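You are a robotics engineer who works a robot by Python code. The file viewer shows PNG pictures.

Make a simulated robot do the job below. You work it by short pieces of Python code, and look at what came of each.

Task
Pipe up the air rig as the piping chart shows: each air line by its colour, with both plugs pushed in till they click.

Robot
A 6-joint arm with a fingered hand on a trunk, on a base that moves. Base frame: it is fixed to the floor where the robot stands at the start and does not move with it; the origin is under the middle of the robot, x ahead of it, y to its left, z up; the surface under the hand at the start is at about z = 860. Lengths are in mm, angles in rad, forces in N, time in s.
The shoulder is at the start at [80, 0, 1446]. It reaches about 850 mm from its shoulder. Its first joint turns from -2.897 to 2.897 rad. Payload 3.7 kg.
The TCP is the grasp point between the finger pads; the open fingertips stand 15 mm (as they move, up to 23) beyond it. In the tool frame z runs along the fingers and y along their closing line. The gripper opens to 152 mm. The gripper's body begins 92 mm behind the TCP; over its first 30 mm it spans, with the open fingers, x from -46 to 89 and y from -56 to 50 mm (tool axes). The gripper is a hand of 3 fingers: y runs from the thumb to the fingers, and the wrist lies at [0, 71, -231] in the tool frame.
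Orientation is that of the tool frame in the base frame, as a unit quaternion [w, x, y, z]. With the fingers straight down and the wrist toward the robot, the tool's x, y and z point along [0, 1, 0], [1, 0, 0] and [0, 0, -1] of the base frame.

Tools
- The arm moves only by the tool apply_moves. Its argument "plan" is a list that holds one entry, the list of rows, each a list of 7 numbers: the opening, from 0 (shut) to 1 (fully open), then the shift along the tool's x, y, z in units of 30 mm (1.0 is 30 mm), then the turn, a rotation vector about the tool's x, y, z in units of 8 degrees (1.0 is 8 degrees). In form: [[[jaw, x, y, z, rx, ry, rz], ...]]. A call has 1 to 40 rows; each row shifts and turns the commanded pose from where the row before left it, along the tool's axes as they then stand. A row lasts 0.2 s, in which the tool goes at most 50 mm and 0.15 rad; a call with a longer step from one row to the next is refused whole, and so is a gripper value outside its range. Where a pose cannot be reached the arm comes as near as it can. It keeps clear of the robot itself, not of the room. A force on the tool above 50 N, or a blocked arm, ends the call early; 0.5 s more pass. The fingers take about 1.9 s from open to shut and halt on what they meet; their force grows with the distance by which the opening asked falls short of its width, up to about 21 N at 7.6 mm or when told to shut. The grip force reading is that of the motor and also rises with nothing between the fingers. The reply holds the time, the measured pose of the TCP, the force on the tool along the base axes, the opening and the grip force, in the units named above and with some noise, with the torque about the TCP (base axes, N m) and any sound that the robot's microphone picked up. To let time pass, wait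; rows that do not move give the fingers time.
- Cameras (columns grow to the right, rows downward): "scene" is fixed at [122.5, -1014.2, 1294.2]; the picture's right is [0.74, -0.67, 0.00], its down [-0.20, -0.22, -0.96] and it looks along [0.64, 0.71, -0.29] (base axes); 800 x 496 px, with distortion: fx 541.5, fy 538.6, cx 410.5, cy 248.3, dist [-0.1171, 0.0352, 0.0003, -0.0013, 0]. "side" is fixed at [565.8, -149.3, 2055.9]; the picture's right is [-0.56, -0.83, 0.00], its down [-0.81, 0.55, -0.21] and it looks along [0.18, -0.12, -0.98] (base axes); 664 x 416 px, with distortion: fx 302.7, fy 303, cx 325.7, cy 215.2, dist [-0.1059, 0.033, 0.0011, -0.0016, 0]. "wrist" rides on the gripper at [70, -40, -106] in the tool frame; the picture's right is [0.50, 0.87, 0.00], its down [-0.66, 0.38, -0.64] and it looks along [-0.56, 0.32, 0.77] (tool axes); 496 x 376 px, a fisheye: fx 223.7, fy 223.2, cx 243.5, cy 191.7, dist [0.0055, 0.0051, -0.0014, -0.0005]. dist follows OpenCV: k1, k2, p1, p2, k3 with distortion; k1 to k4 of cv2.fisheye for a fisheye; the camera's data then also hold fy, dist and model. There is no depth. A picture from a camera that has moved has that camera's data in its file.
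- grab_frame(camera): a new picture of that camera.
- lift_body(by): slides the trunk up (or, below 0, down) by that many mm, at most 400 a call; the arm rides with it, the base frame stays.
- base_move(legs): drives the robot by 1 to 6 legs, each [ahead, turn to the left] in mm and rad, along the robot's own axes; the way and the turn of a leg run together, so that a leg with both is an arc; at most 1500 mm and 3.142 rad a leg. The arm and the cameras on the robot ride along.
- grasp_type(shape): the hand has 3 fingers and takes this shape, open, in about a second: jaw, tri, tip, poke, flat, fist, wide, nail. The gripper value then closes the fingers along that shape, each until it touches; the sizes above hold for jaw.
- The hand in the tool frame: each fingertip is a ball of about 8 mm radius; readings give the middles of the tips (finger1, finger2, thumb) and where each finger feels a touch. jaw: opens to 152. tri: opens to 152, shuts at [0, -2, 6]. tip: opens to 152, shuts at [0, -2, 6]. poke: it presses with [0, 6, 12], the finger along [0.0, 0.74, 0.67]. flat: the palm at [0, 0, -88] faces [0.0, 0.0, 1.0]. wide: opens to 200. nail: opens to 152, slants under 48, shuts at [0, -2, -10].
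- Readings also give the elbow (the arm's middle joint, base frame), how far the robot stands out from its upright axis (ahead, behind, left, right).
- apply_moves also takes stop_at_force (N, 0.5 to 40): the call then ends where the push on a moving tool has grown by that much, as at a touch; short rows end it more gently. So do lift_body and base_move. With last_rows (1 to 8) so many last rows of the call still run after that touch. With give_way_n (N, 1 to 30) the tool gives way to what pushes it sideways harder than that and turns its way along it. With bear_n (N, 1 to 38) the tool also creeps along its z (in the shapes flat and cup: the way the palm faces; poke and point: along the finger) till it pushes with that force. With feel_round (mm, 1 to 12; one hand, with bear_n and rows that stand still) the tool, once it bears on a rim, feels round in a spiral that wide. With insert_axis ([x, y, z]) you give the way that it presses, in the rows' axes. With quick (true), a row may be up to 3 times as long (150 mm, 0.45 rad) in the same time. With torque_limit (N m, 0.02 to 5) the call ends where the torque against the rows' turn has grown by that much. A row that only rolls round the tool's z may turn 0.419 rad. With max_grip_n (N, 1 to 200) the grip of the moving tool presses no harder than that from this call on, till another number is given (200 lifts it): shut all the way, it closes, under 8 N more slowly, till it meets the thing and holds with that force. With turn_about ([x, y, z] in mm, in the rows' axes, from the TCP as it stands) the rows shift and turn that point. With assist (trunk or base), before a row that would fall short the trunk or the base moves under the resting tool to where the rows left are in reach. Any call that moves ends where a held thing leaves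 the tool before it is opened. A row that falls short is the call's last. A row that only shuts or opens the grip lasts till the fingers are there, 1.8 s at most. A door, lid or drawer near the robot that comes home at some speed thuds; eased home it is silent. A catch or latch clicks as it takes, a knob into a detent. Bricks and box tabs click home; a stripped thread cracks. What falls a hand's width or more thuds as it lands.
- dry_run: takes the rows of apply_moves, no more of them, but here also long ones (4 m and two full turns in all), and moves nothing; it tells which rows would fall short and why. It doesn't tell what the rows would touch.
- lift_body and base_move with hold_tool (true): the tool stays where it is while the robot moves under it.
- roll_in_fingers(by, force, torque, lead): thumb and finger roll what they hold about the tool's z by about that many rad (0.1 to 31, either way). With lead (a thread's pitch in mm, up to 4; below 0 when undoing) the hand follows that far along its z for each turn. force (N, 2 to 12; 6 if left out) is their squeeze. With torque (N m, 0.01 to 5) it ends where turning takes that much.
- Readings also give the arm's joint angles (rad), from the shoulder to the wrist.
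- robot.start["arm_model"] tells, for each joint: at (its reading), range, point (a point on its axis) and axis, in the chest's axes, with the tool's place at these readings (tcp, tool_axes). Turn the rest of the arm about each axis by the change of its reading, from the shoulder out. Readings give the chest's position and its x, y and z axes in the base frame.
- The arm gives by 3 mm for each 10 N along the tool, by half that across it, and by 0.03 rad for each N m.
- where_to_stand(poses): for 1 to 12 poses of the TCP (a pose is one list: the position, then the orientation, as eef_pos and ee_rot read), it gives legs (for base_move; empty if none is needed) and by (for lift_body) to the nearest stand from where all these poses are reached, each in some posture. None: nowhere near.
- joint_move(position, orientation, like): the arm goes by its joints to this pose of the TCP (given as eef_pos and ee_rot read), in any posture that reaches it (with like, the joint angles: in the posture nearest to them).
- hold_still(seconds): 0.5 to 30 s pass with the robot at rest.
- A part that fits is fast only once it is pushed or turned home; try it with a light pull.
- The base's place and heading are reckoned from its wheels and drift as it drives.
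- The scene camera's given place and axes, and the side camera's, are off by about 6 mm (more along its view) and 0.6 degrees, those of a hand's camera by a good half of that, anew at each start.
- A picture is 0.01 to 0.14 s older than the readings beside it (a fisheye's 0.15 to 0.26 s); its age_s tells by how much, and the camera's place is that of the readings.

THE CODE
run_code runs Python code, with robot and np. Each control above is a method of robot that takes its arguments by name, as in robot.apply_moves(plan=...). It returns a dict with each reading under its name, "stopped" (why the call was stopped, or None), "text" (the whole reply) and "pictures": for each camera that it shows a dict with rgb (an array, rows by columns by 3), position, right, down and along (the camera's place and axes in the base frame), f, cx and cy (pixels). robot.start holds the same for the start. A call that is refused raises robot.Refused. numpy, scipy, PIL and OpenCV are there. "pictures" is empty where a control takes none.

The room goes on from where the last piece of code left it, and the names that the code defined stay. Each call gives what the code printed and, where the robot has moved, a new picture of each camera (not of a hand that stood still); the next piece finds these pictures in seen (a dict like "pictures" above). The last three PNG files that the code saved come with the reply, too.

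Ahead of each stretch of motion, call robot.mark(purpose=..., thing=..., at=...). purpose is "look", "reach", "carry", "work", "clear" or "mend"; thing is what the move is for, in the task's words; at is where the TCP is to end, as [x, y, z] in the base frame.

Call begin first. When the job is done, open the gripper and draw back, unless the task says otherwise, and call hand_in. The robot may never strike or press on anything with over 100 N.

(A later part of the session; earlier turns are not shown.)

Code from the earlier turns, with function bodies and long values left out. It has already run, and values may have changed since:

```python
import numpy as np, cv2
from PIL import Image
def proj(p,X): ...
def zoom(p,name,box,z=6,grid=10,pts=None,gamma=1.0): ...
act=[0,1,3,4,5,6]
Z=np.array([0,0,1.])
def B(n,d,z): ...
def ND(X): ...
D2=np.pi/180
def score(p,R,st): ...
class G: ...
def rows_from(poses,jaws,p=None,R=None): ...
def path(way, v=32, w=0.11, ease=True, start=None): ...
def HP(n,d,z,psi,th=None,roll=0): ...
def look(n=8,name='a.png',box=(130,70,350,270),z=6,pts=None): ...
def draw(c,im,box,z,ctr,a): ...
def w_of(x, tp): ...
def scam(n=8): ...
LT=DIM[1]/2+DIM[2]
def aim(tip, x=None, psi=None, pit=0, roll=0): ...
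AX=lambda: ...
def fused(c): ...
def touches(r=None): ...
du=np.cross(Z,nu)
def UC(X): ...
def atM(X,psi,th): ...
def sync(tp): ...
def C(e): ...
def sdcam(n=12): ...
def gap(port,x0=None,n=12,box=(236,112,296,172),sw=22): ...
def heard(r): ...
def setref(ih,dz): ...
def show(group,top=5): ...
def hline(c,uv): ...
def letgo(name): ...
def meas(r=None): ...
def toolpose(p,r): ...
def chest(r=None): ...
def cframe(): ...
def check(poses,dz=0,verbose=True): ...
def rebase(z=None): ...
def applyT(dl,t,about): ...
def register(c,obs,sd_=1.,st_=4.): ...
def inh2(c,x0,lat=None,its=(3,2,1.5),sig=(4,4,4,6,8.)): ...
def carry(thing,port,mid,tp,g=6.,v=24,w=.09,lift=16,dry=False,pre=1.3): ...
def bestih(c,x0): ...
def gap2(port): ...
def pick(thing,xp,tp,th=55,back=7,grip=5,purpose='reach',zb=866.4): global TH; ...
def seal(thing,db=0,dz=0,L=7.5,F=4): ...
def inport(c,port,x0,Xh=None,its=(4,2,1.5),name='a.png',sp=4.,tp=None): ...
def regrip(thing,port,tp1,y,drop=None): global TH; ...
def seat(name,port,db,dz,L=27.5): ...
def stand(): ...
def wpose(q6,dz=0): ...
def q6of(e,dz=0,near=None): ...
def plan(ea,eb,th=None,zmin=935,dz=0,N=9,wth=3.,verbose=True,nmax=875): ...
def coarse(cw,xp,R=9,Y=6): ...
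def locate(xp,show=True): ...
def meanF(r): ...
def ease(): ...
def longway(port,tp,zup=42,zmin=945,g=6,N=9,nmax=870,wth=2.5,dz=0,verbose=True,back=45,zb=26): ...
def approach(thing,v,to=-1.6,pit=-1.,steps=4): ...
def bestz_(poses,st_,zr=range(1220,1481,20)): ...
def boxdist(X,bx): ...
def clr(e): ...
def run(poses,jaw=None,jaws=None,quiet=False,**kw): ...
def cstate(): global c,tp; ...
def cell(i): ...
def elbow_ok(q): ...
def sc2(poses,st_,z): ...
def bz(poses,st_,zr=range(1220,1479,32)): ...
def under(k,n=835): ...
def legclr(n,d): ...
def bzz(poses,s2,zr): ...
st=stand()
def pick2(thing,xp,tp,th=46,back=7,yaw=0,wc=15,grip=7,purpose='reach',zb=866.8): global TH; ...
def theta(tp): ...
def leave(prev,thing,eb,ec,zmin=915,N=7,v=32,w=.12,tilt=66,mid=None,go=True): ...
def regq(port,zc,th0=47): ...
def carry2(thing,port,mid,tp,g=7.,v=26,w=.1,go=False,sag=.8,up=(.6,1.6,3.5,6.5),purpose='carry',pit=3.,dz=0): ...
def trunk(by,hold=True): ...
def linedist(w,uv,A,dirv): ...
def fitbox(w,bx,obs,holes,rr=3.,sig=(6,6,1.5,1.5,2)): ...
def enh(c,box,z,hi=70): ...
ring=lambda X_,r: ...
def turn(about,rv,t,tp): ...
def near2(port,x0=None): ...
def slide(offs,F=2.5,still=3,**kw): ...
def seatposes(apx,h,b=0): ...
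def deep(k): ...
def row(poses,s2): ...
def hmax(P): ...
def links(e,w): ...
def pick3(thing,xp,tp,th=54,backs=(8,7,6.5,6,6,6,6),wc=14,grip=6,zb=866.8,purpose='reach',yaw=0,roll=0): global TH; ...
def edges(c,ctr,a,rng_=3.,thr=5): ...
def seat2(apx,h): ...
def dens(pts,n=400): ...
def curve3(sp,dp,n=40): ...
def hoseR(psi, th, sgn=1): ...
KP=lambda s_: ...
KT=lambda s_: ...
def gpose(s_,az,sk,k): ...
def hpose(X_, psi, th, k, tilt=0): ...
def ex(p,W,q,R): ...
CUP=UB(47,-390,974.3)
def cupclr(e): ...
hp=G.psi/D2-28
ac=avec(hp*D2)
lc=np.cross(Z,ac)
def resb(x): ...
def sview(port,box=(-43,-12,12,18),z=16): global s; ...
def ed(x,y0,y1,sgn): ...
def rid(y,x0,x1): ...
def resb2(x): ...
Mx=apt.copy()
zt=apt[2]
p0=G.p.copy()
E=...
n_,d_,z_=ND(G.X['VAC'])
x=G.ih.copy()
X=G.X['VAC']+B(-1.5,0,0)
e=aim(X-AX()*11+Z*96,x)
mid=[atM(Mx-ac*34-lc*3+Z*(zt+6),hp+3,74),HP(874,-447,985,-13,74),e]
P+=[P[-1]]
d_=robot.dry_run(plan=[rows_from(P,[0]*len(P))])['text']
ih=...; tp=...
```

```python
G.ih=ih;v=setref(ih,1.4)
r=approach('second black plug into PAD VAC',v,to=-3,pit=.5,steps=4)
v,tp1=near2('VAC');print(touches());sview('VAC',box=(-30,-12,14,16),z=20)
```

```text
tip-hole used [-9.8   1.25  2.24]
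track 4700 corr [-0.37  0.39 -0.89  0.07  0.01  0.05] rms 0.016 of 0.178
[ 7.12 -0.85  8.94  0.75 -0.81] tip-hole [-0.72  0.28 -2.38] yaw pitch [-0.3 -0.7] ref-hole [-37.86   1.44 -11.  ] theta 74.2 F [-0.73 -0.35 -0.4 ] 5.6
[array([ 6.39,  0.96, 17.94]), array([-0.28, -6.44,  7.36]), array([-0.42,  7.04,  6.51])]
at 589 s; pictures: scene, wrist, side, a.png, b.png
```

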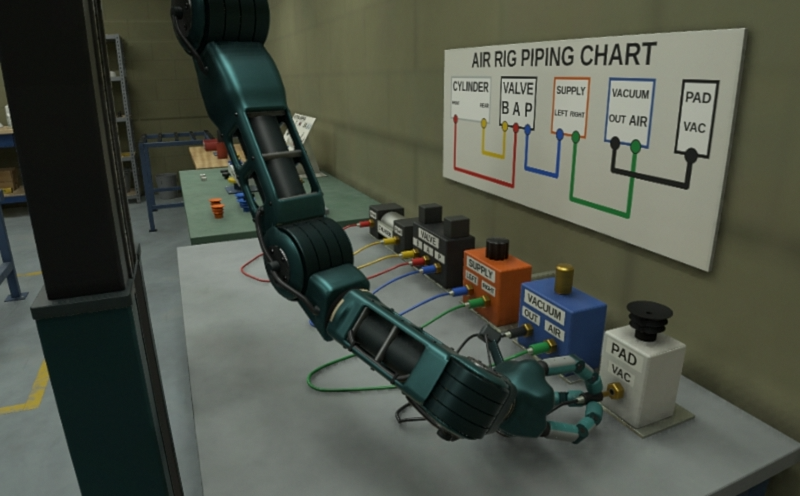

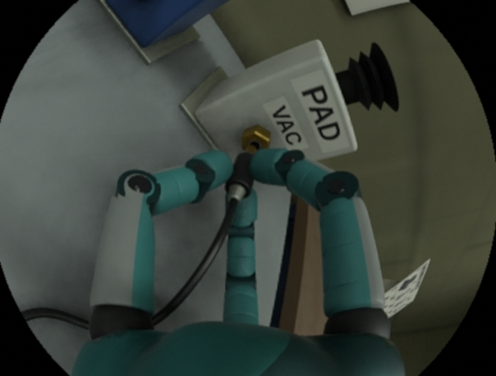

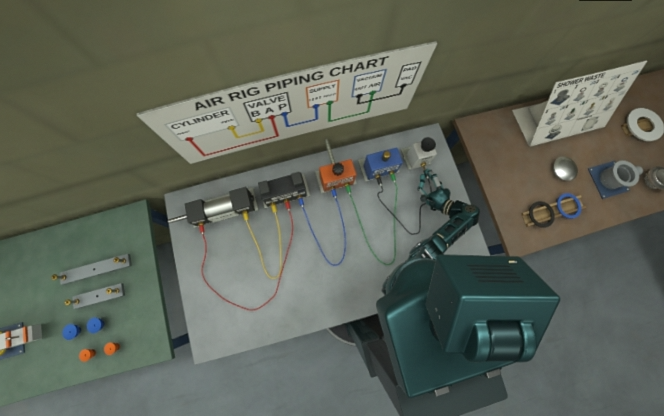

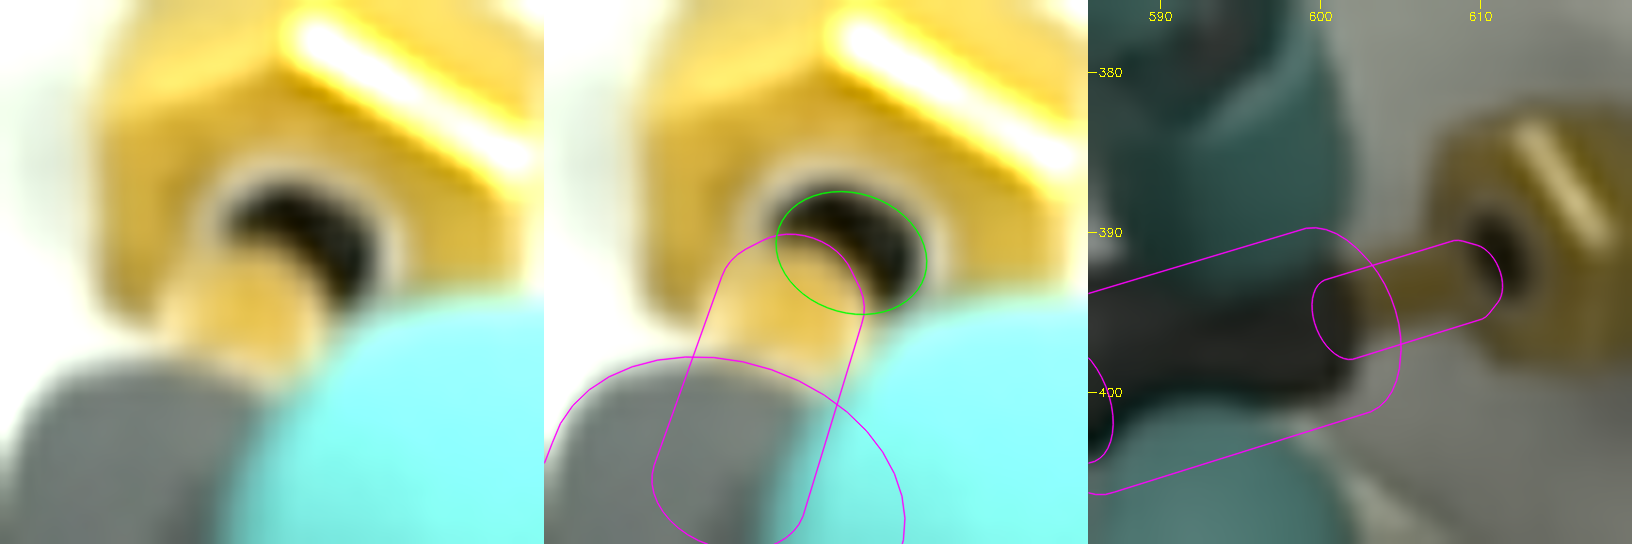

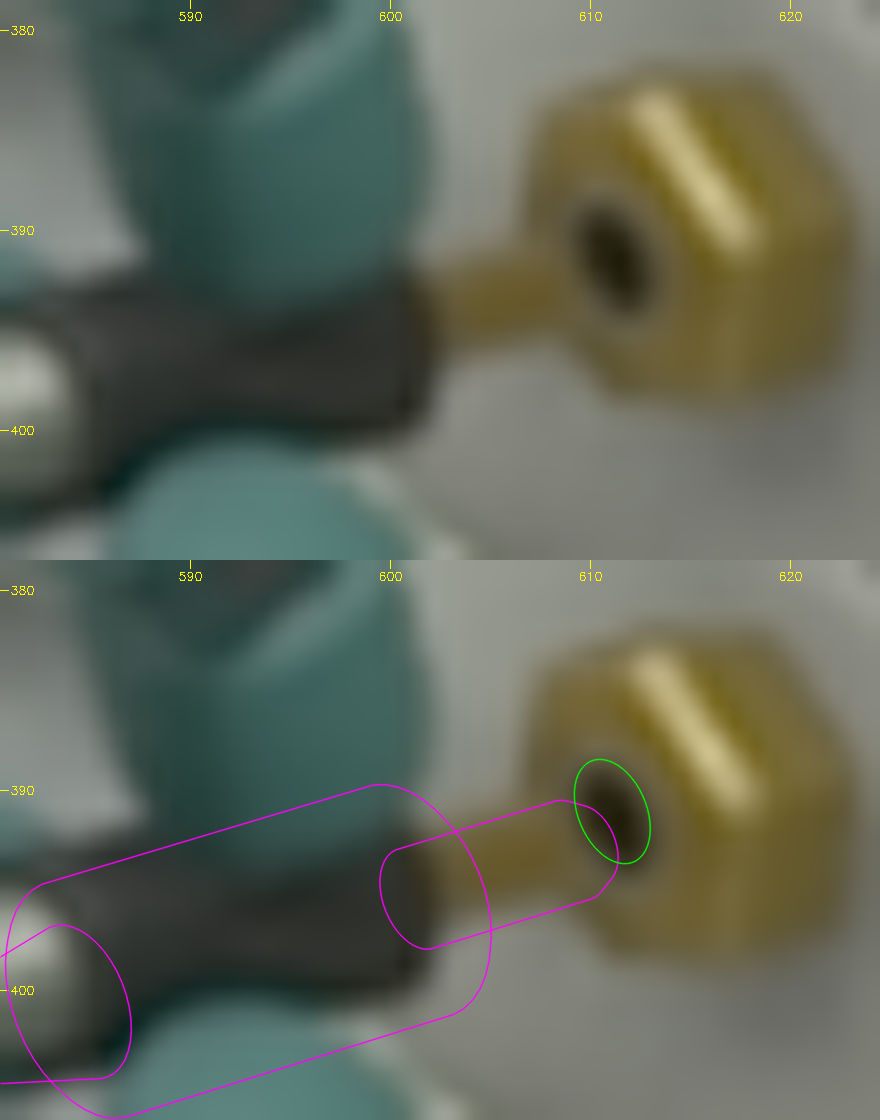

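```python
cw1,ct,ax=G.nr;tip=ct+ax*LT
E=[turn(tip,-du*2*D2*min(1,i/2),AX()*b+(du*-1.5+Z*1.)*min(1,i/2),tp1) for i,b in enumerate((.4,.9,1.6,2.5,3.5,4.5,5.5,6.7,8,8),1)]
robot.mark(purpose='work',thing='second black plug into PAD VAC',at=list(map(float,meas()[0]+AX()*8)))
r=run(E,quiet=True,stop_at_force=3);print(r['stopped'],heard(r))
G.notip=1;v,tp1=near2('VAC');G.notip=0;print(touches());sview('VAC',box=(-30,-12,14,16),z=20)
```

```text
stopped in row 10: the force on the tool changed by as much as was asked; the commanded pose now lies on the row's line, as far along as the tool got []
track 4688 corr [-0.18  0.78 -0.89  0.01  0.01  0.04] rms 0.017 of 0.179
[ 6.56 -1.22  8.2  -2.41 -4.15] tip-hole [ 3.63 -4.08 -4.8 ] yaw pitch [-3.4 -2. ] ref-hole [-32.6   -0.96 -12.17] theta 76.1 F [ 0.19 -0.57  0.2 ] 6.7
[array([ 5.11,  0.55, 18.2 ]), array([-1.5 , -5.8 ,  6.37]), array([-1.12,  7.62,  5.89])]
at 591 s; pictures: scene, wrist, side, a.png, b.png
```

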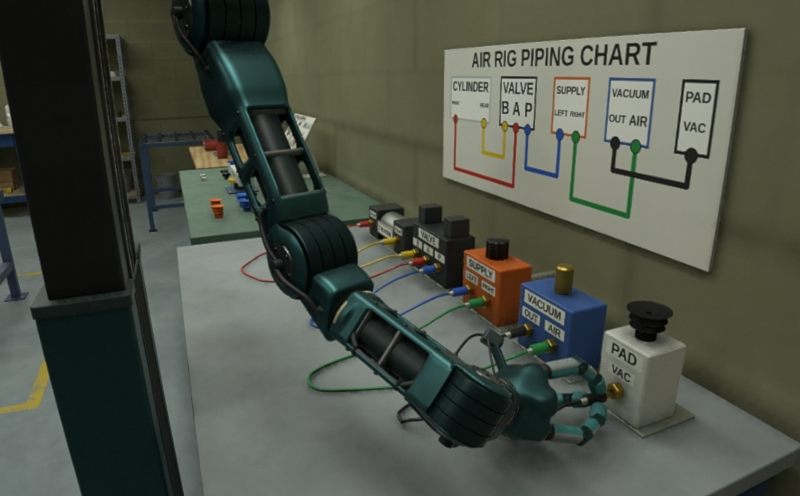

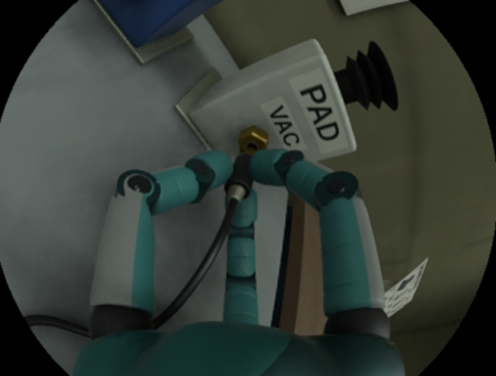

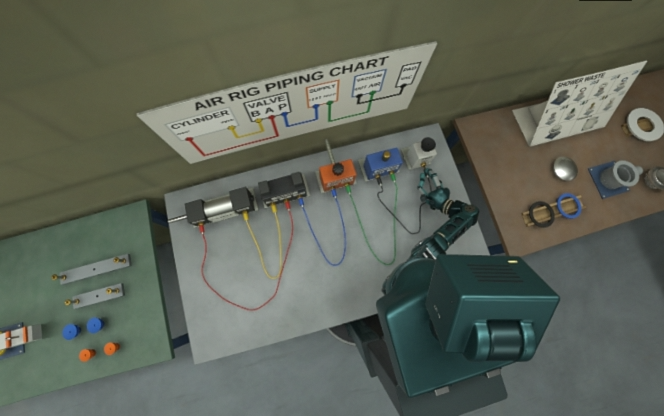

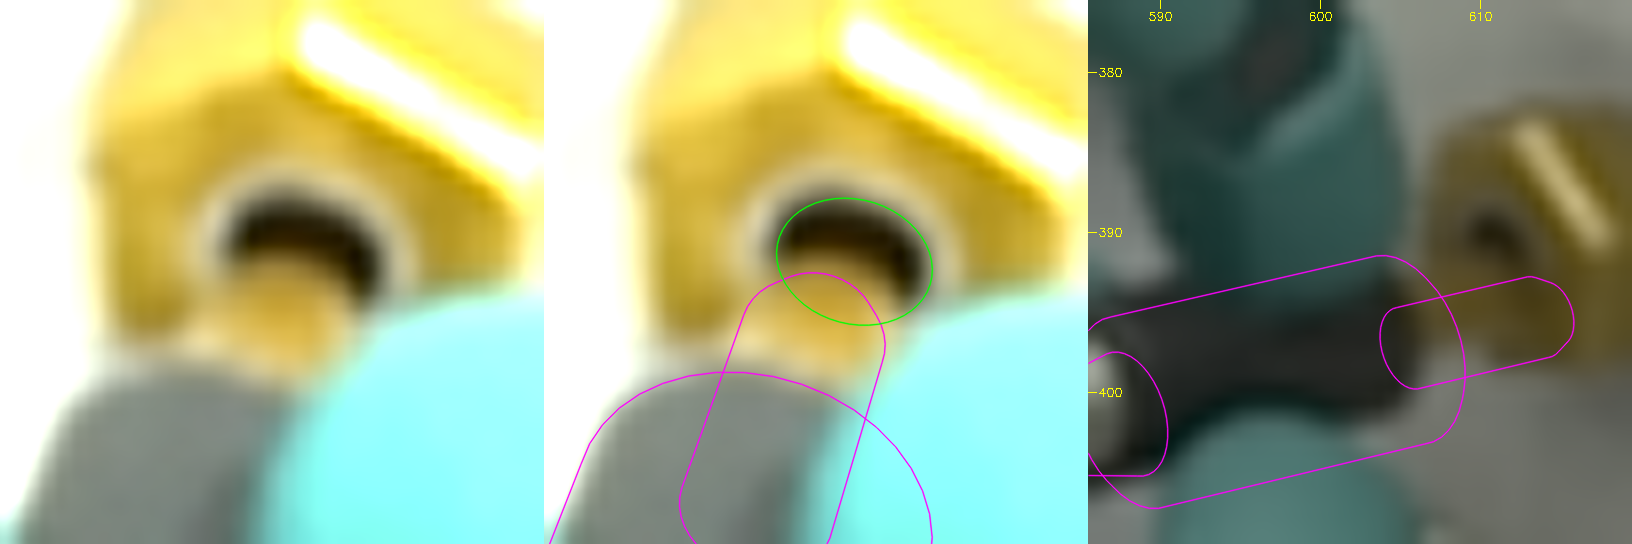

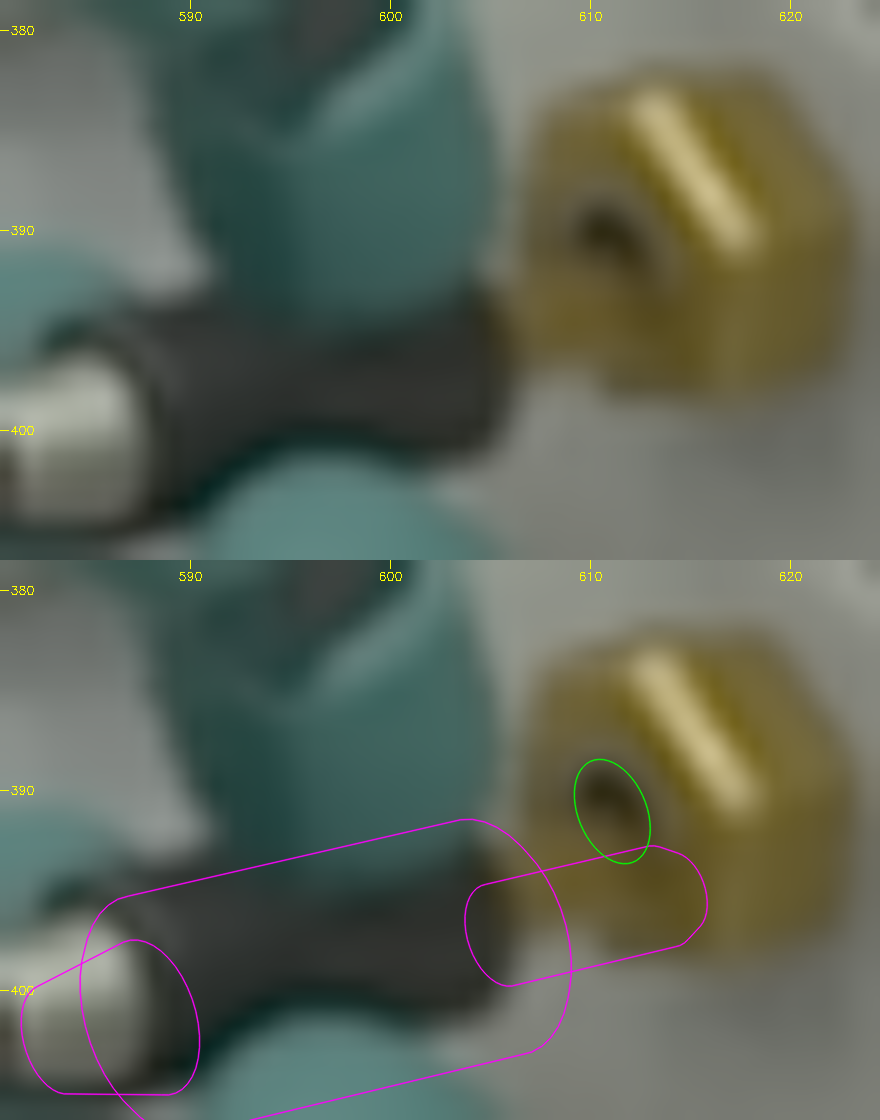

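```python
r=slide([(.3,.7),(.6,1.4),(.9,2.),(1.1,2.5),(1.2,3.),(1.2,3.4)],F=2.2,still=3)
G.notip=1;v,tp1=near2('VAC');G.notip=0;print(touches());sview('VAC',box=(-30,-12,14,16),z=20)
```

```text
slide: None [] moved [1.65 0.74 1.6 ] F [-0.38  0.02 -0.13] []
track 4423 corr [-0.56  0.64 -0.01 -0.02 -0.03  0.11] rms 0.016 of 0.179
[ 6.9  -1.07  8.22 -1.22 -6.23] tip-hole [ 5.8  -2.19 -2.73] yaw pitch [-2.2 -4.1] ref-hole [-30.73   0.14  -9.06] theta 76.1 F [-0.85  0.67 -0.3 ] 5.3
[array([ 5.6 , -0.1 , 17.72]), array([-0.77, -4.98,  6.39]), array([-0.46,  6.92,  5.28])]
at 593 s; pictures: scene, wrist, side, a.png, b.png
```

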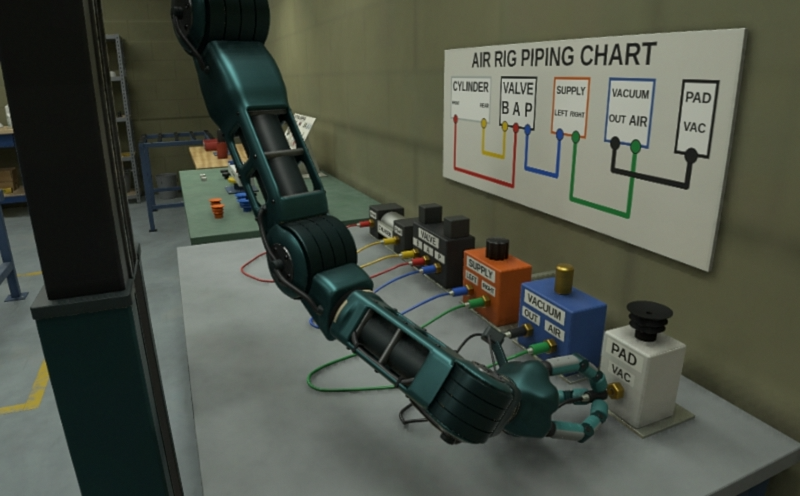

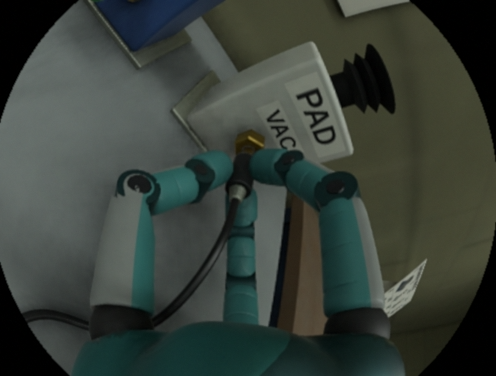

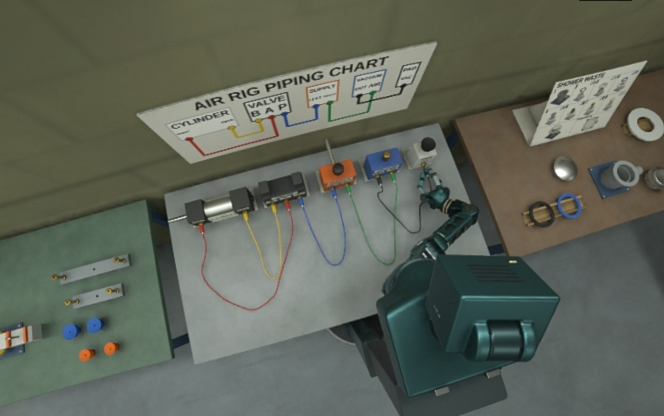

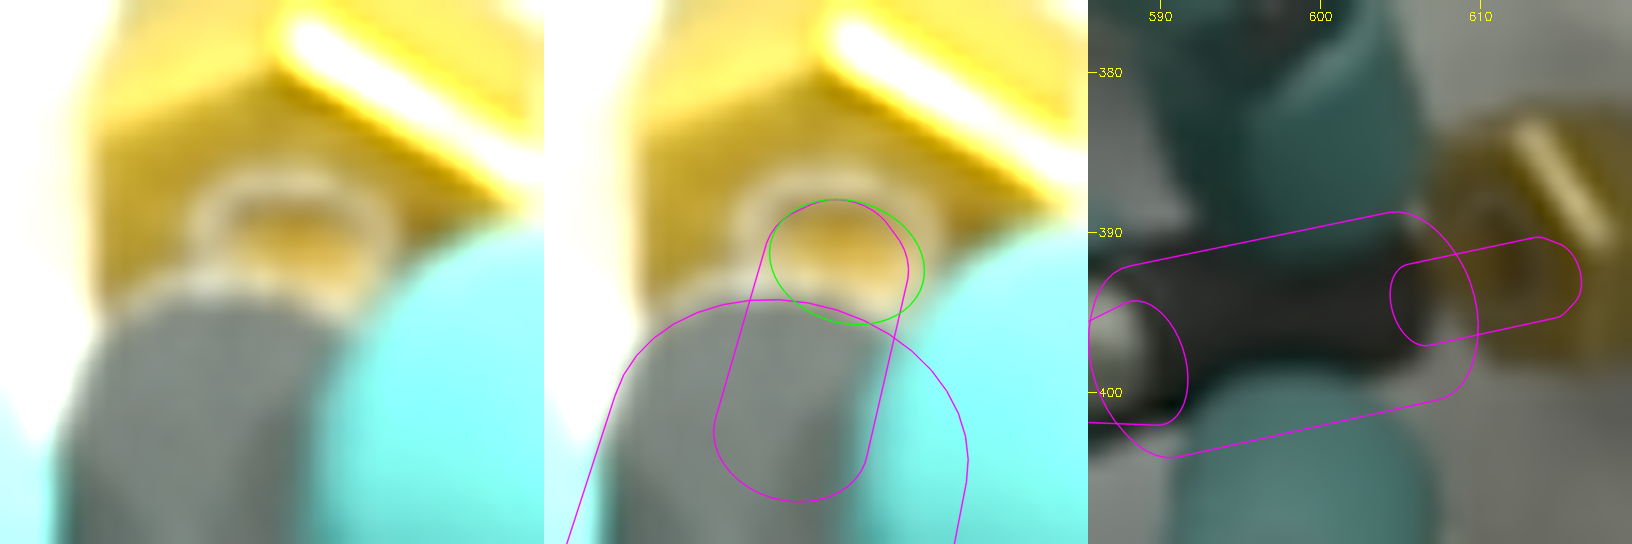

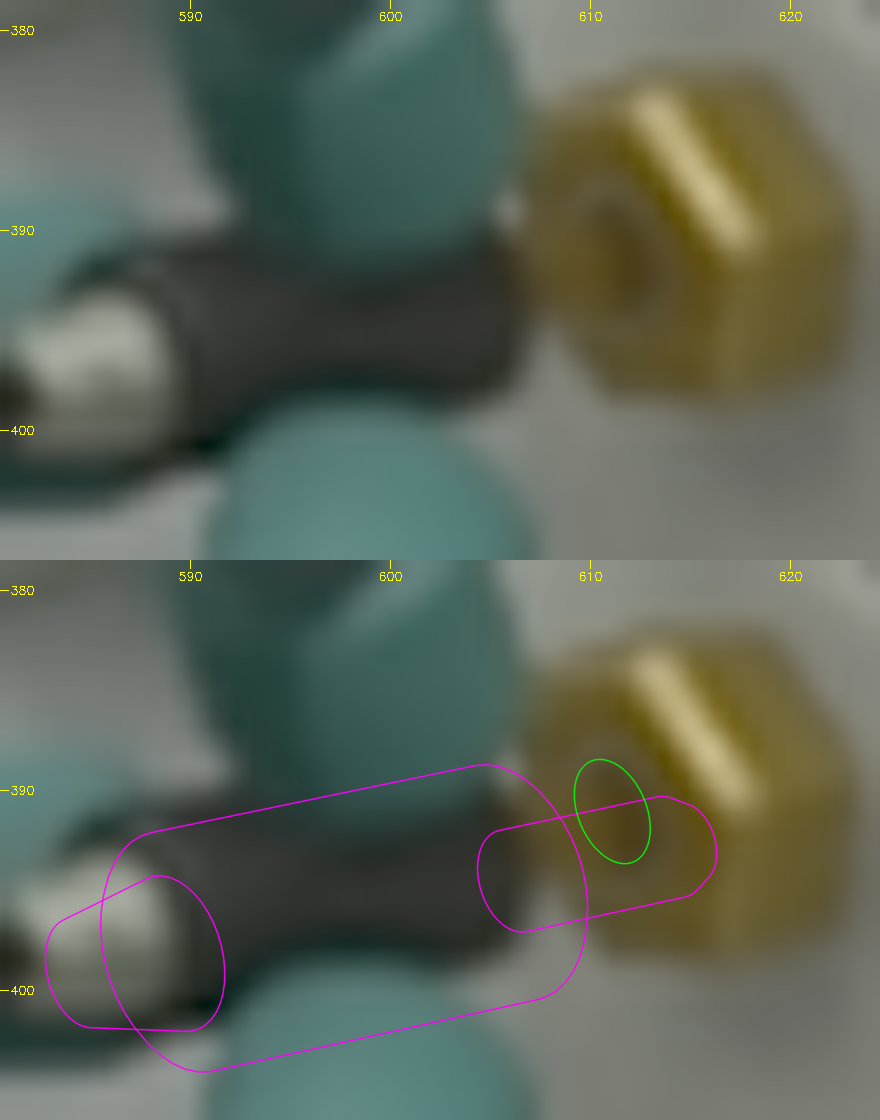

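```python
cw1,ct,ax=G.nr;tip=ct+ax*(LT-3)
E=[turn(tip,-du*1.3*D2*min(1,i/4),AX()*b,tp1) for i,b in enumerate((1.2,2.2,3.2,4,4.6,4.6),1)]
r=run(E,quiet=True,stop_at_force=5);print(r['stopped'],heard(r))
G.notip=1;v,tp1=near2('VAC');G.notip=0;print(touches());sview('VAC',box=(-30,-12,14,16),z=20)
```

```text
None []
track 4276 corr [-1.48  0.74 -0.42 -0.01 -0.04  0.01] rms 0.017 of 0.18
[ 6.39 -0.46  9.07  4.53 -0.39] tip-hole [9.11 1.37 1.15] yaw pitch [3.5 2.9] ref-hole [-26.7    0.11  -9.78] theta 77.3 F [-4.24  0.07  0.5 ] 8.0
[array([ 4.91,  0.26, 17.11]), array([-1.46, -6.26,  7.6 ]), array([-0.77,  6.83,  6.02])]
at 595 s; pictures: scene, wrist, side, a.png, b.png
```

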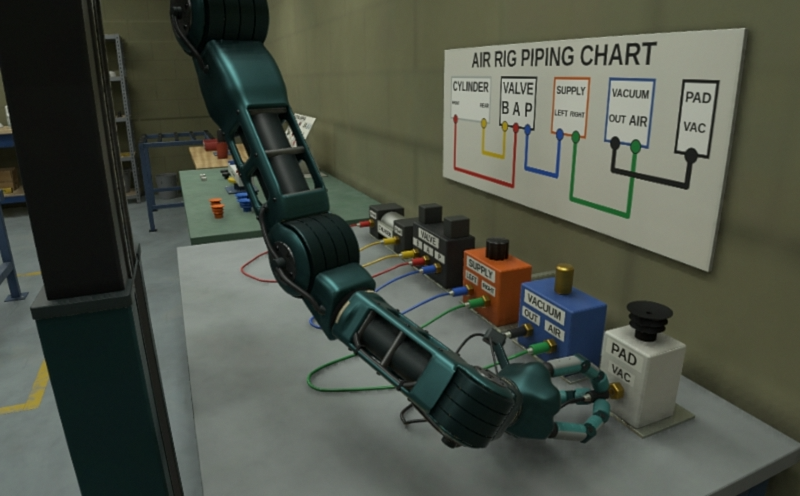

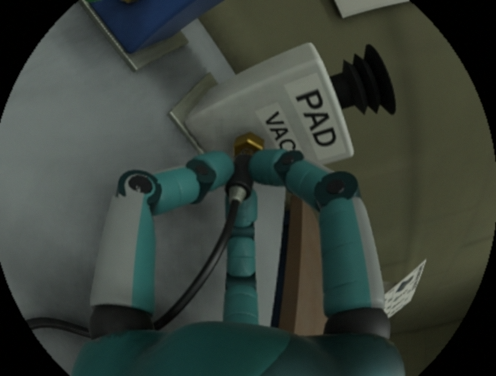

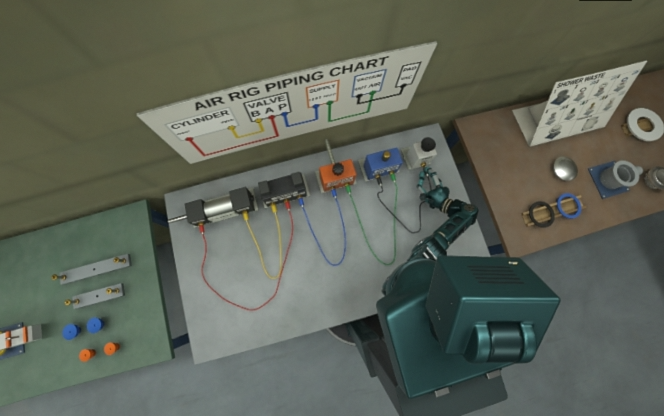

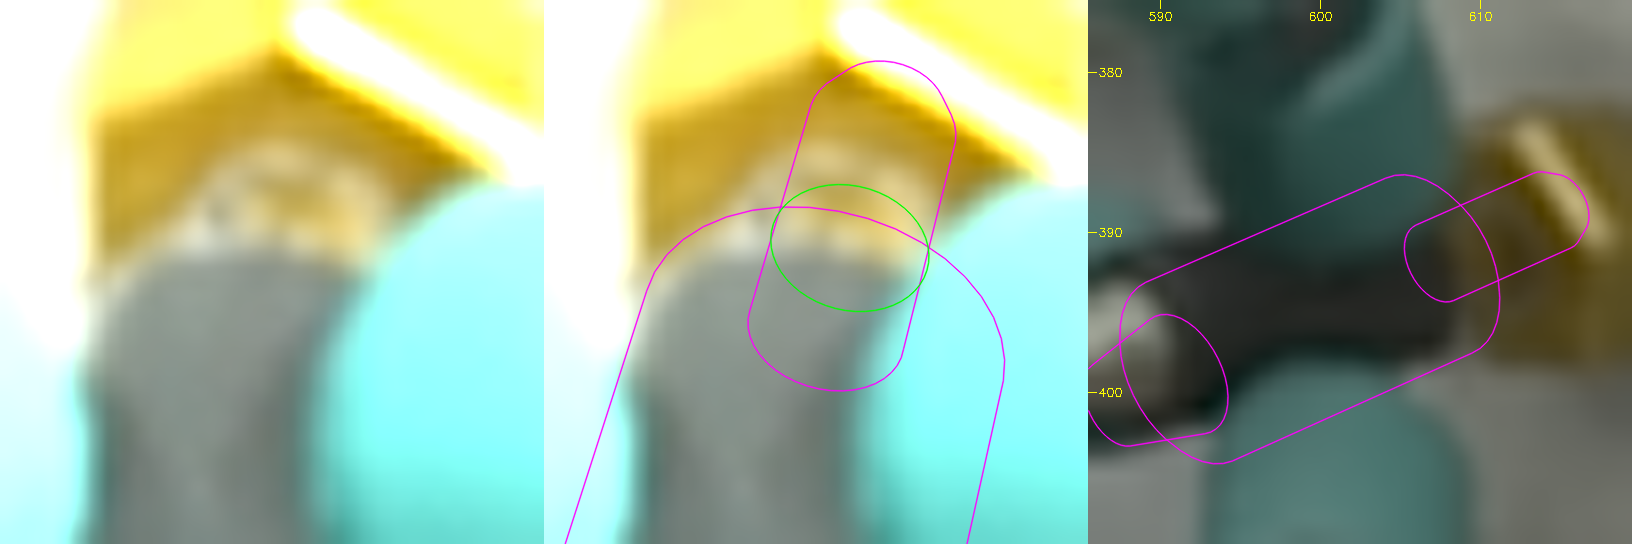

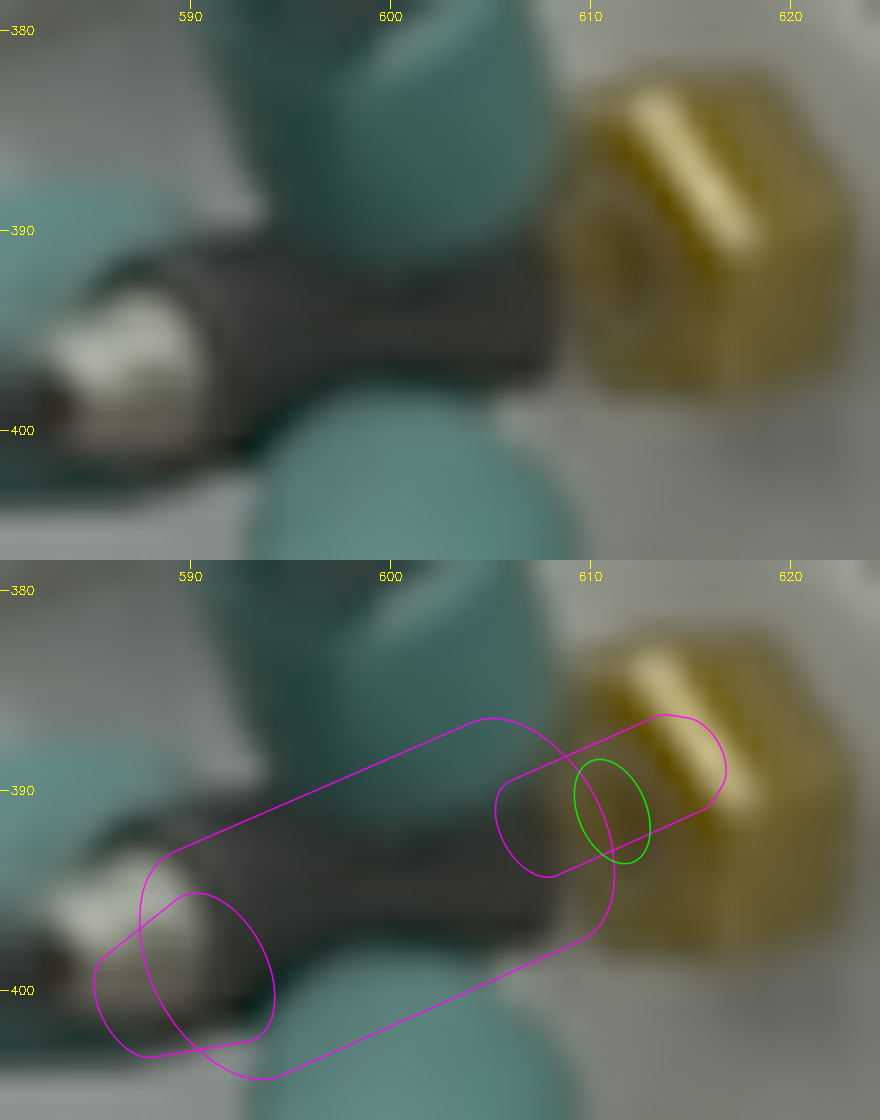

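```python
y3,tp3=seat('second black plug','PAD VAC',0.,-.5,L=23);print(touches())
```

```text
push: stop None ['heard: snap'] F [-19.92   0.05  -0.1 ] moved [10.75 -0.42 -1.4 ] cmd-meas [12.46  0.64  2.56] w 19.0 20.7 [[4.3, -0.5, 23.0], [-3.0, -10.4, 3.7], [-0.8, 12.2, 3.5]]
pull: None [] F [8.6  0.42 0.9 ] ['mean force: [7.09, -3.06, 0.39]'] moved [-1.28 -1.88  0.1 ]
plug [ 903.87 -475.33  904.61    1.85   -1.48] centre-hole [-12.05  -0.23   0.46] depth 18.0 ref-hole [-16.48  -1.64  -9.56]
[array([ 4.56,  0.25, 16.98]), array([-0.1 , -6.32,  5.44]), array([-0.59,  8.31,  4.48])]
at 599 s; pictures: scene, wrist, side, a.png
```

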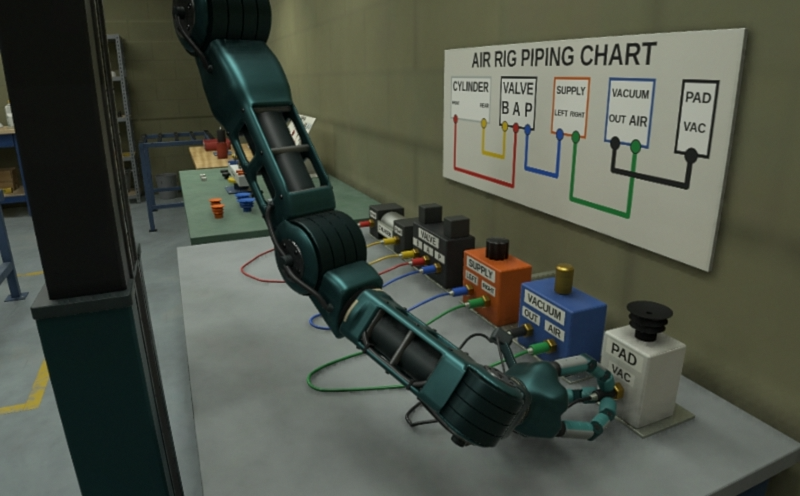

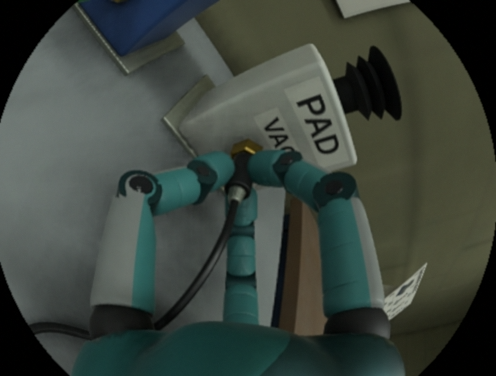

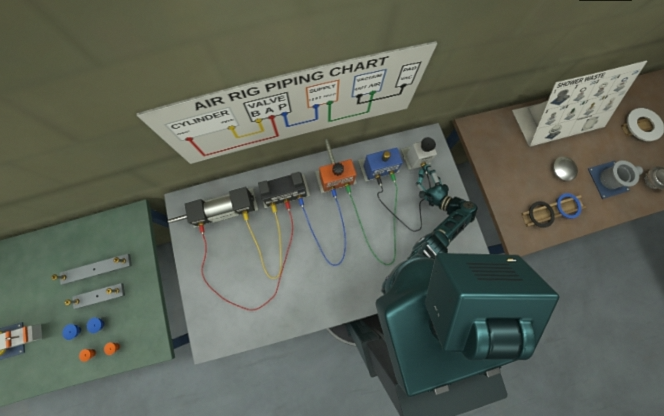

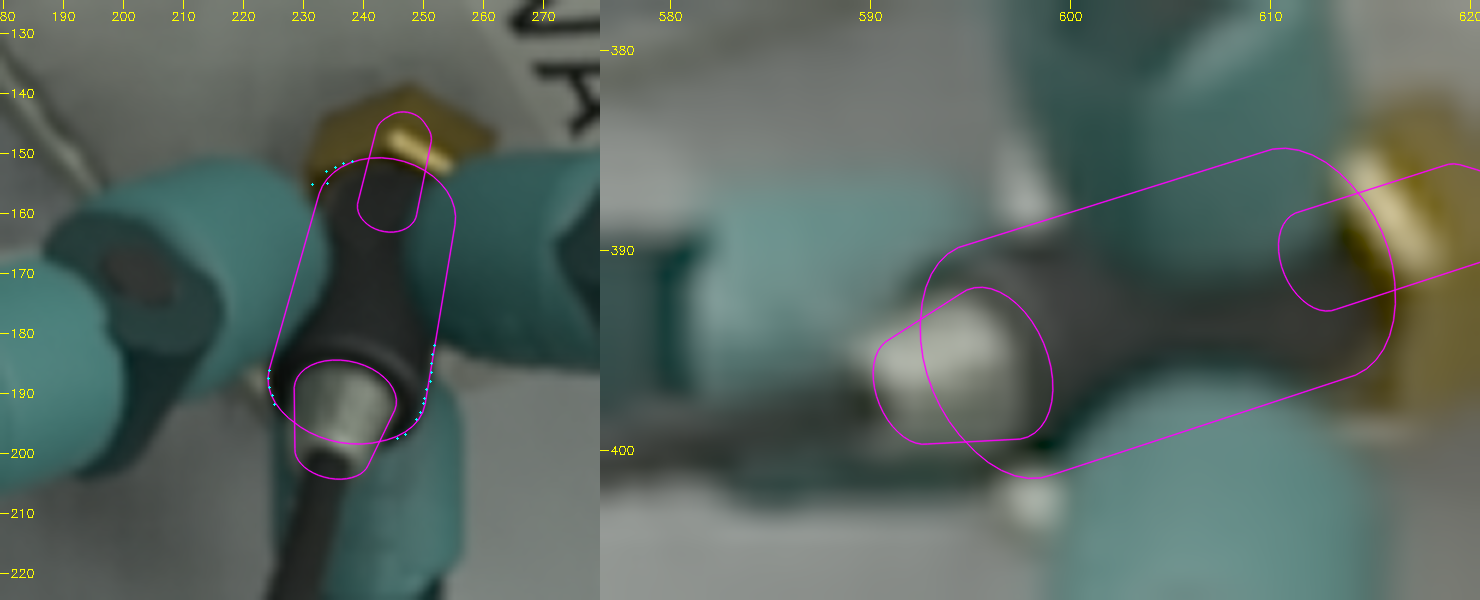

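```python
eF=HP(790,-440,1085,-22,74)
robot.mark(purpose='clear',thing='second black plug',at=list(map(float,eF[0])))
r=run([(G.p+AX()*1,G.R),(G.p+AX()*1,G.R)],jaw=30,quiet=True);print(heard(r),ND(np.array(r['force'])),r['grip_width'])
r=trunk(90,hold=False);print(ND(np.array(r['force'])))
P=path([HP(865,-470,1010,-4,76),eF],v=28,w=.1);P+=[P[-1]];o=check(P);d_=robot.dry_run(plan=[rows_from(P,[G.jaw]*len(P))])['text'];print(d_.split('\n')[0])
if 'every row is in reach' in d_:
    J=list(np.clip(np.linspace(20,130,len(P)),30,110)/152);r=run(P,jaws=J);print(heard(r))
s=scam(24);sd=sdcam(24);zoom(s,'a.png',(330,190,700,440),4,gamma=.75);zoom(sd,'b.png',(175,130,450,330),5.2,gamma=.75);
```

```text
[] [ 0.16 -0.47  0.3 ] 25.0
trunk None [] 1471.1 1468.6 moved [ 0.06  0.44 90.2 ] fk-meas [ 1.8   0.76 -2.65] w 30.0 0.1
[ 0.48  0.47 -0.1 ]
rows 9 min margin 0.15 min elbow z 1127.0 min q4 0.93 max dq 0.22 end [ 1.35 -0.02  1.98  1.09 -1.86  0.06]
every row is in reach
t 604.1 stop None ND [ 787.79 -440.67 1091.8 ] err [ 0.64 -1.82 -4.23] 0.004 F [-0.13 -0.25 -0.3 ] w 105.9 0.0 tips [[53.3, 30.7, 5.8], [-53.5, 30.4, 5.4], [-0.1, -62.6, 6.2]] q [1.344, -0.017, 0.0, 1.951, 1.079, -1.843, 0.042] chest z 1471.0
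   > joints allow a turn about the tool's z of: [2.967, -2.967]
[]
at 604 s; pictures: scene, wrist, side, a.png, b.png
```

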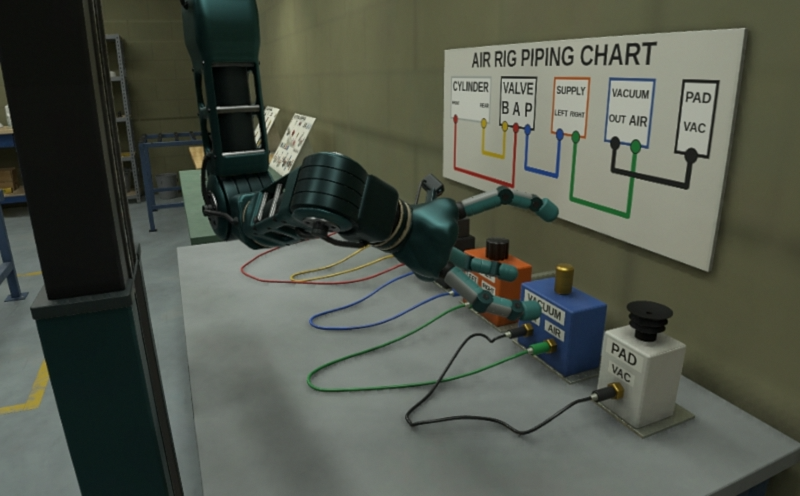

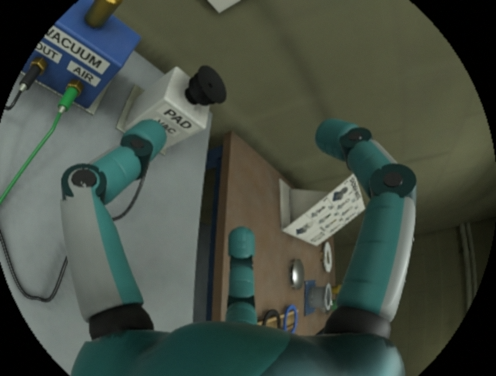

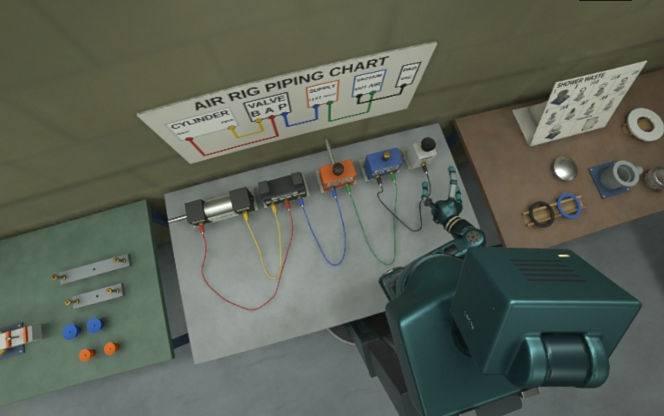

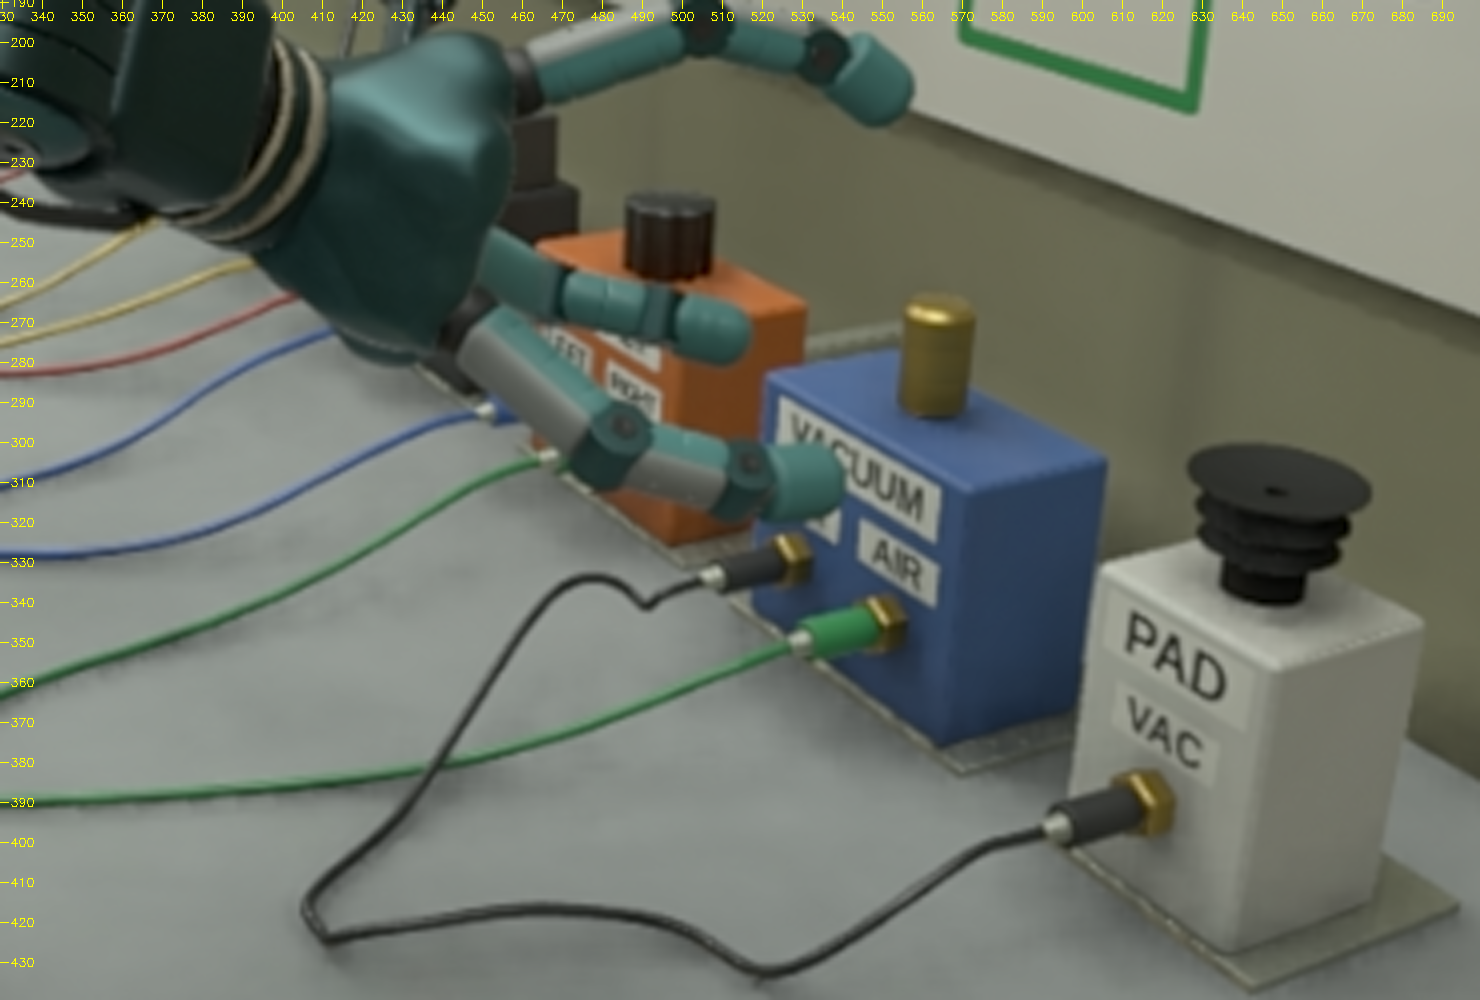

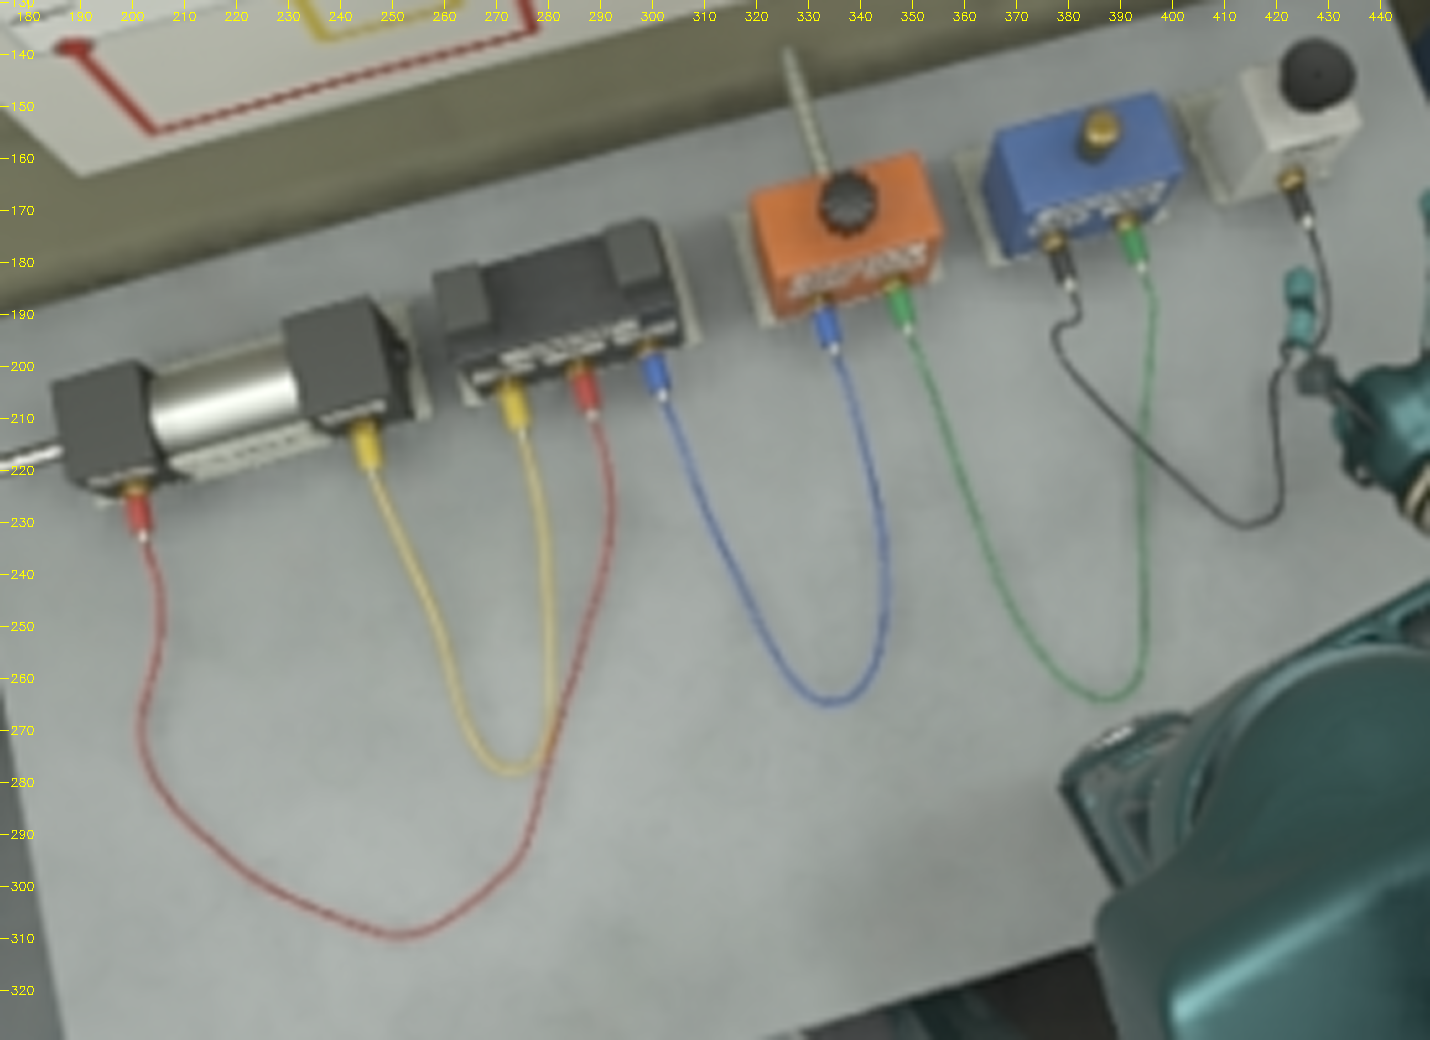

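```python
tiles=[]
for k in('FRONT','REAR','B','A','P','LEFT','RIGHT','OUT','AIR','VAC'):
    ct=G.X[k]-AX()*14.5;u=proj(sd,ct)[0].round().astype(int);bx=np.array((u[0]-6,u[1]-10,u[0]+7,u[1]+11));im=zoom(sd,None,bx,12,gamma=.75);i2=im.copy();draw(sd,i2,bx,12,ct,AX());cv2.putText(im,k,(40,245),0,.6,(255,255,255),1);tiles.append(np.vstack([im,i2]))
Image.fromarray(np.hstack(tiles)).save('a.png');zoom(s,'b.png',(440,25,750,235),4.2,gamma=.9);
```

```text
at 604 s; pictures: a.png, b.png
```

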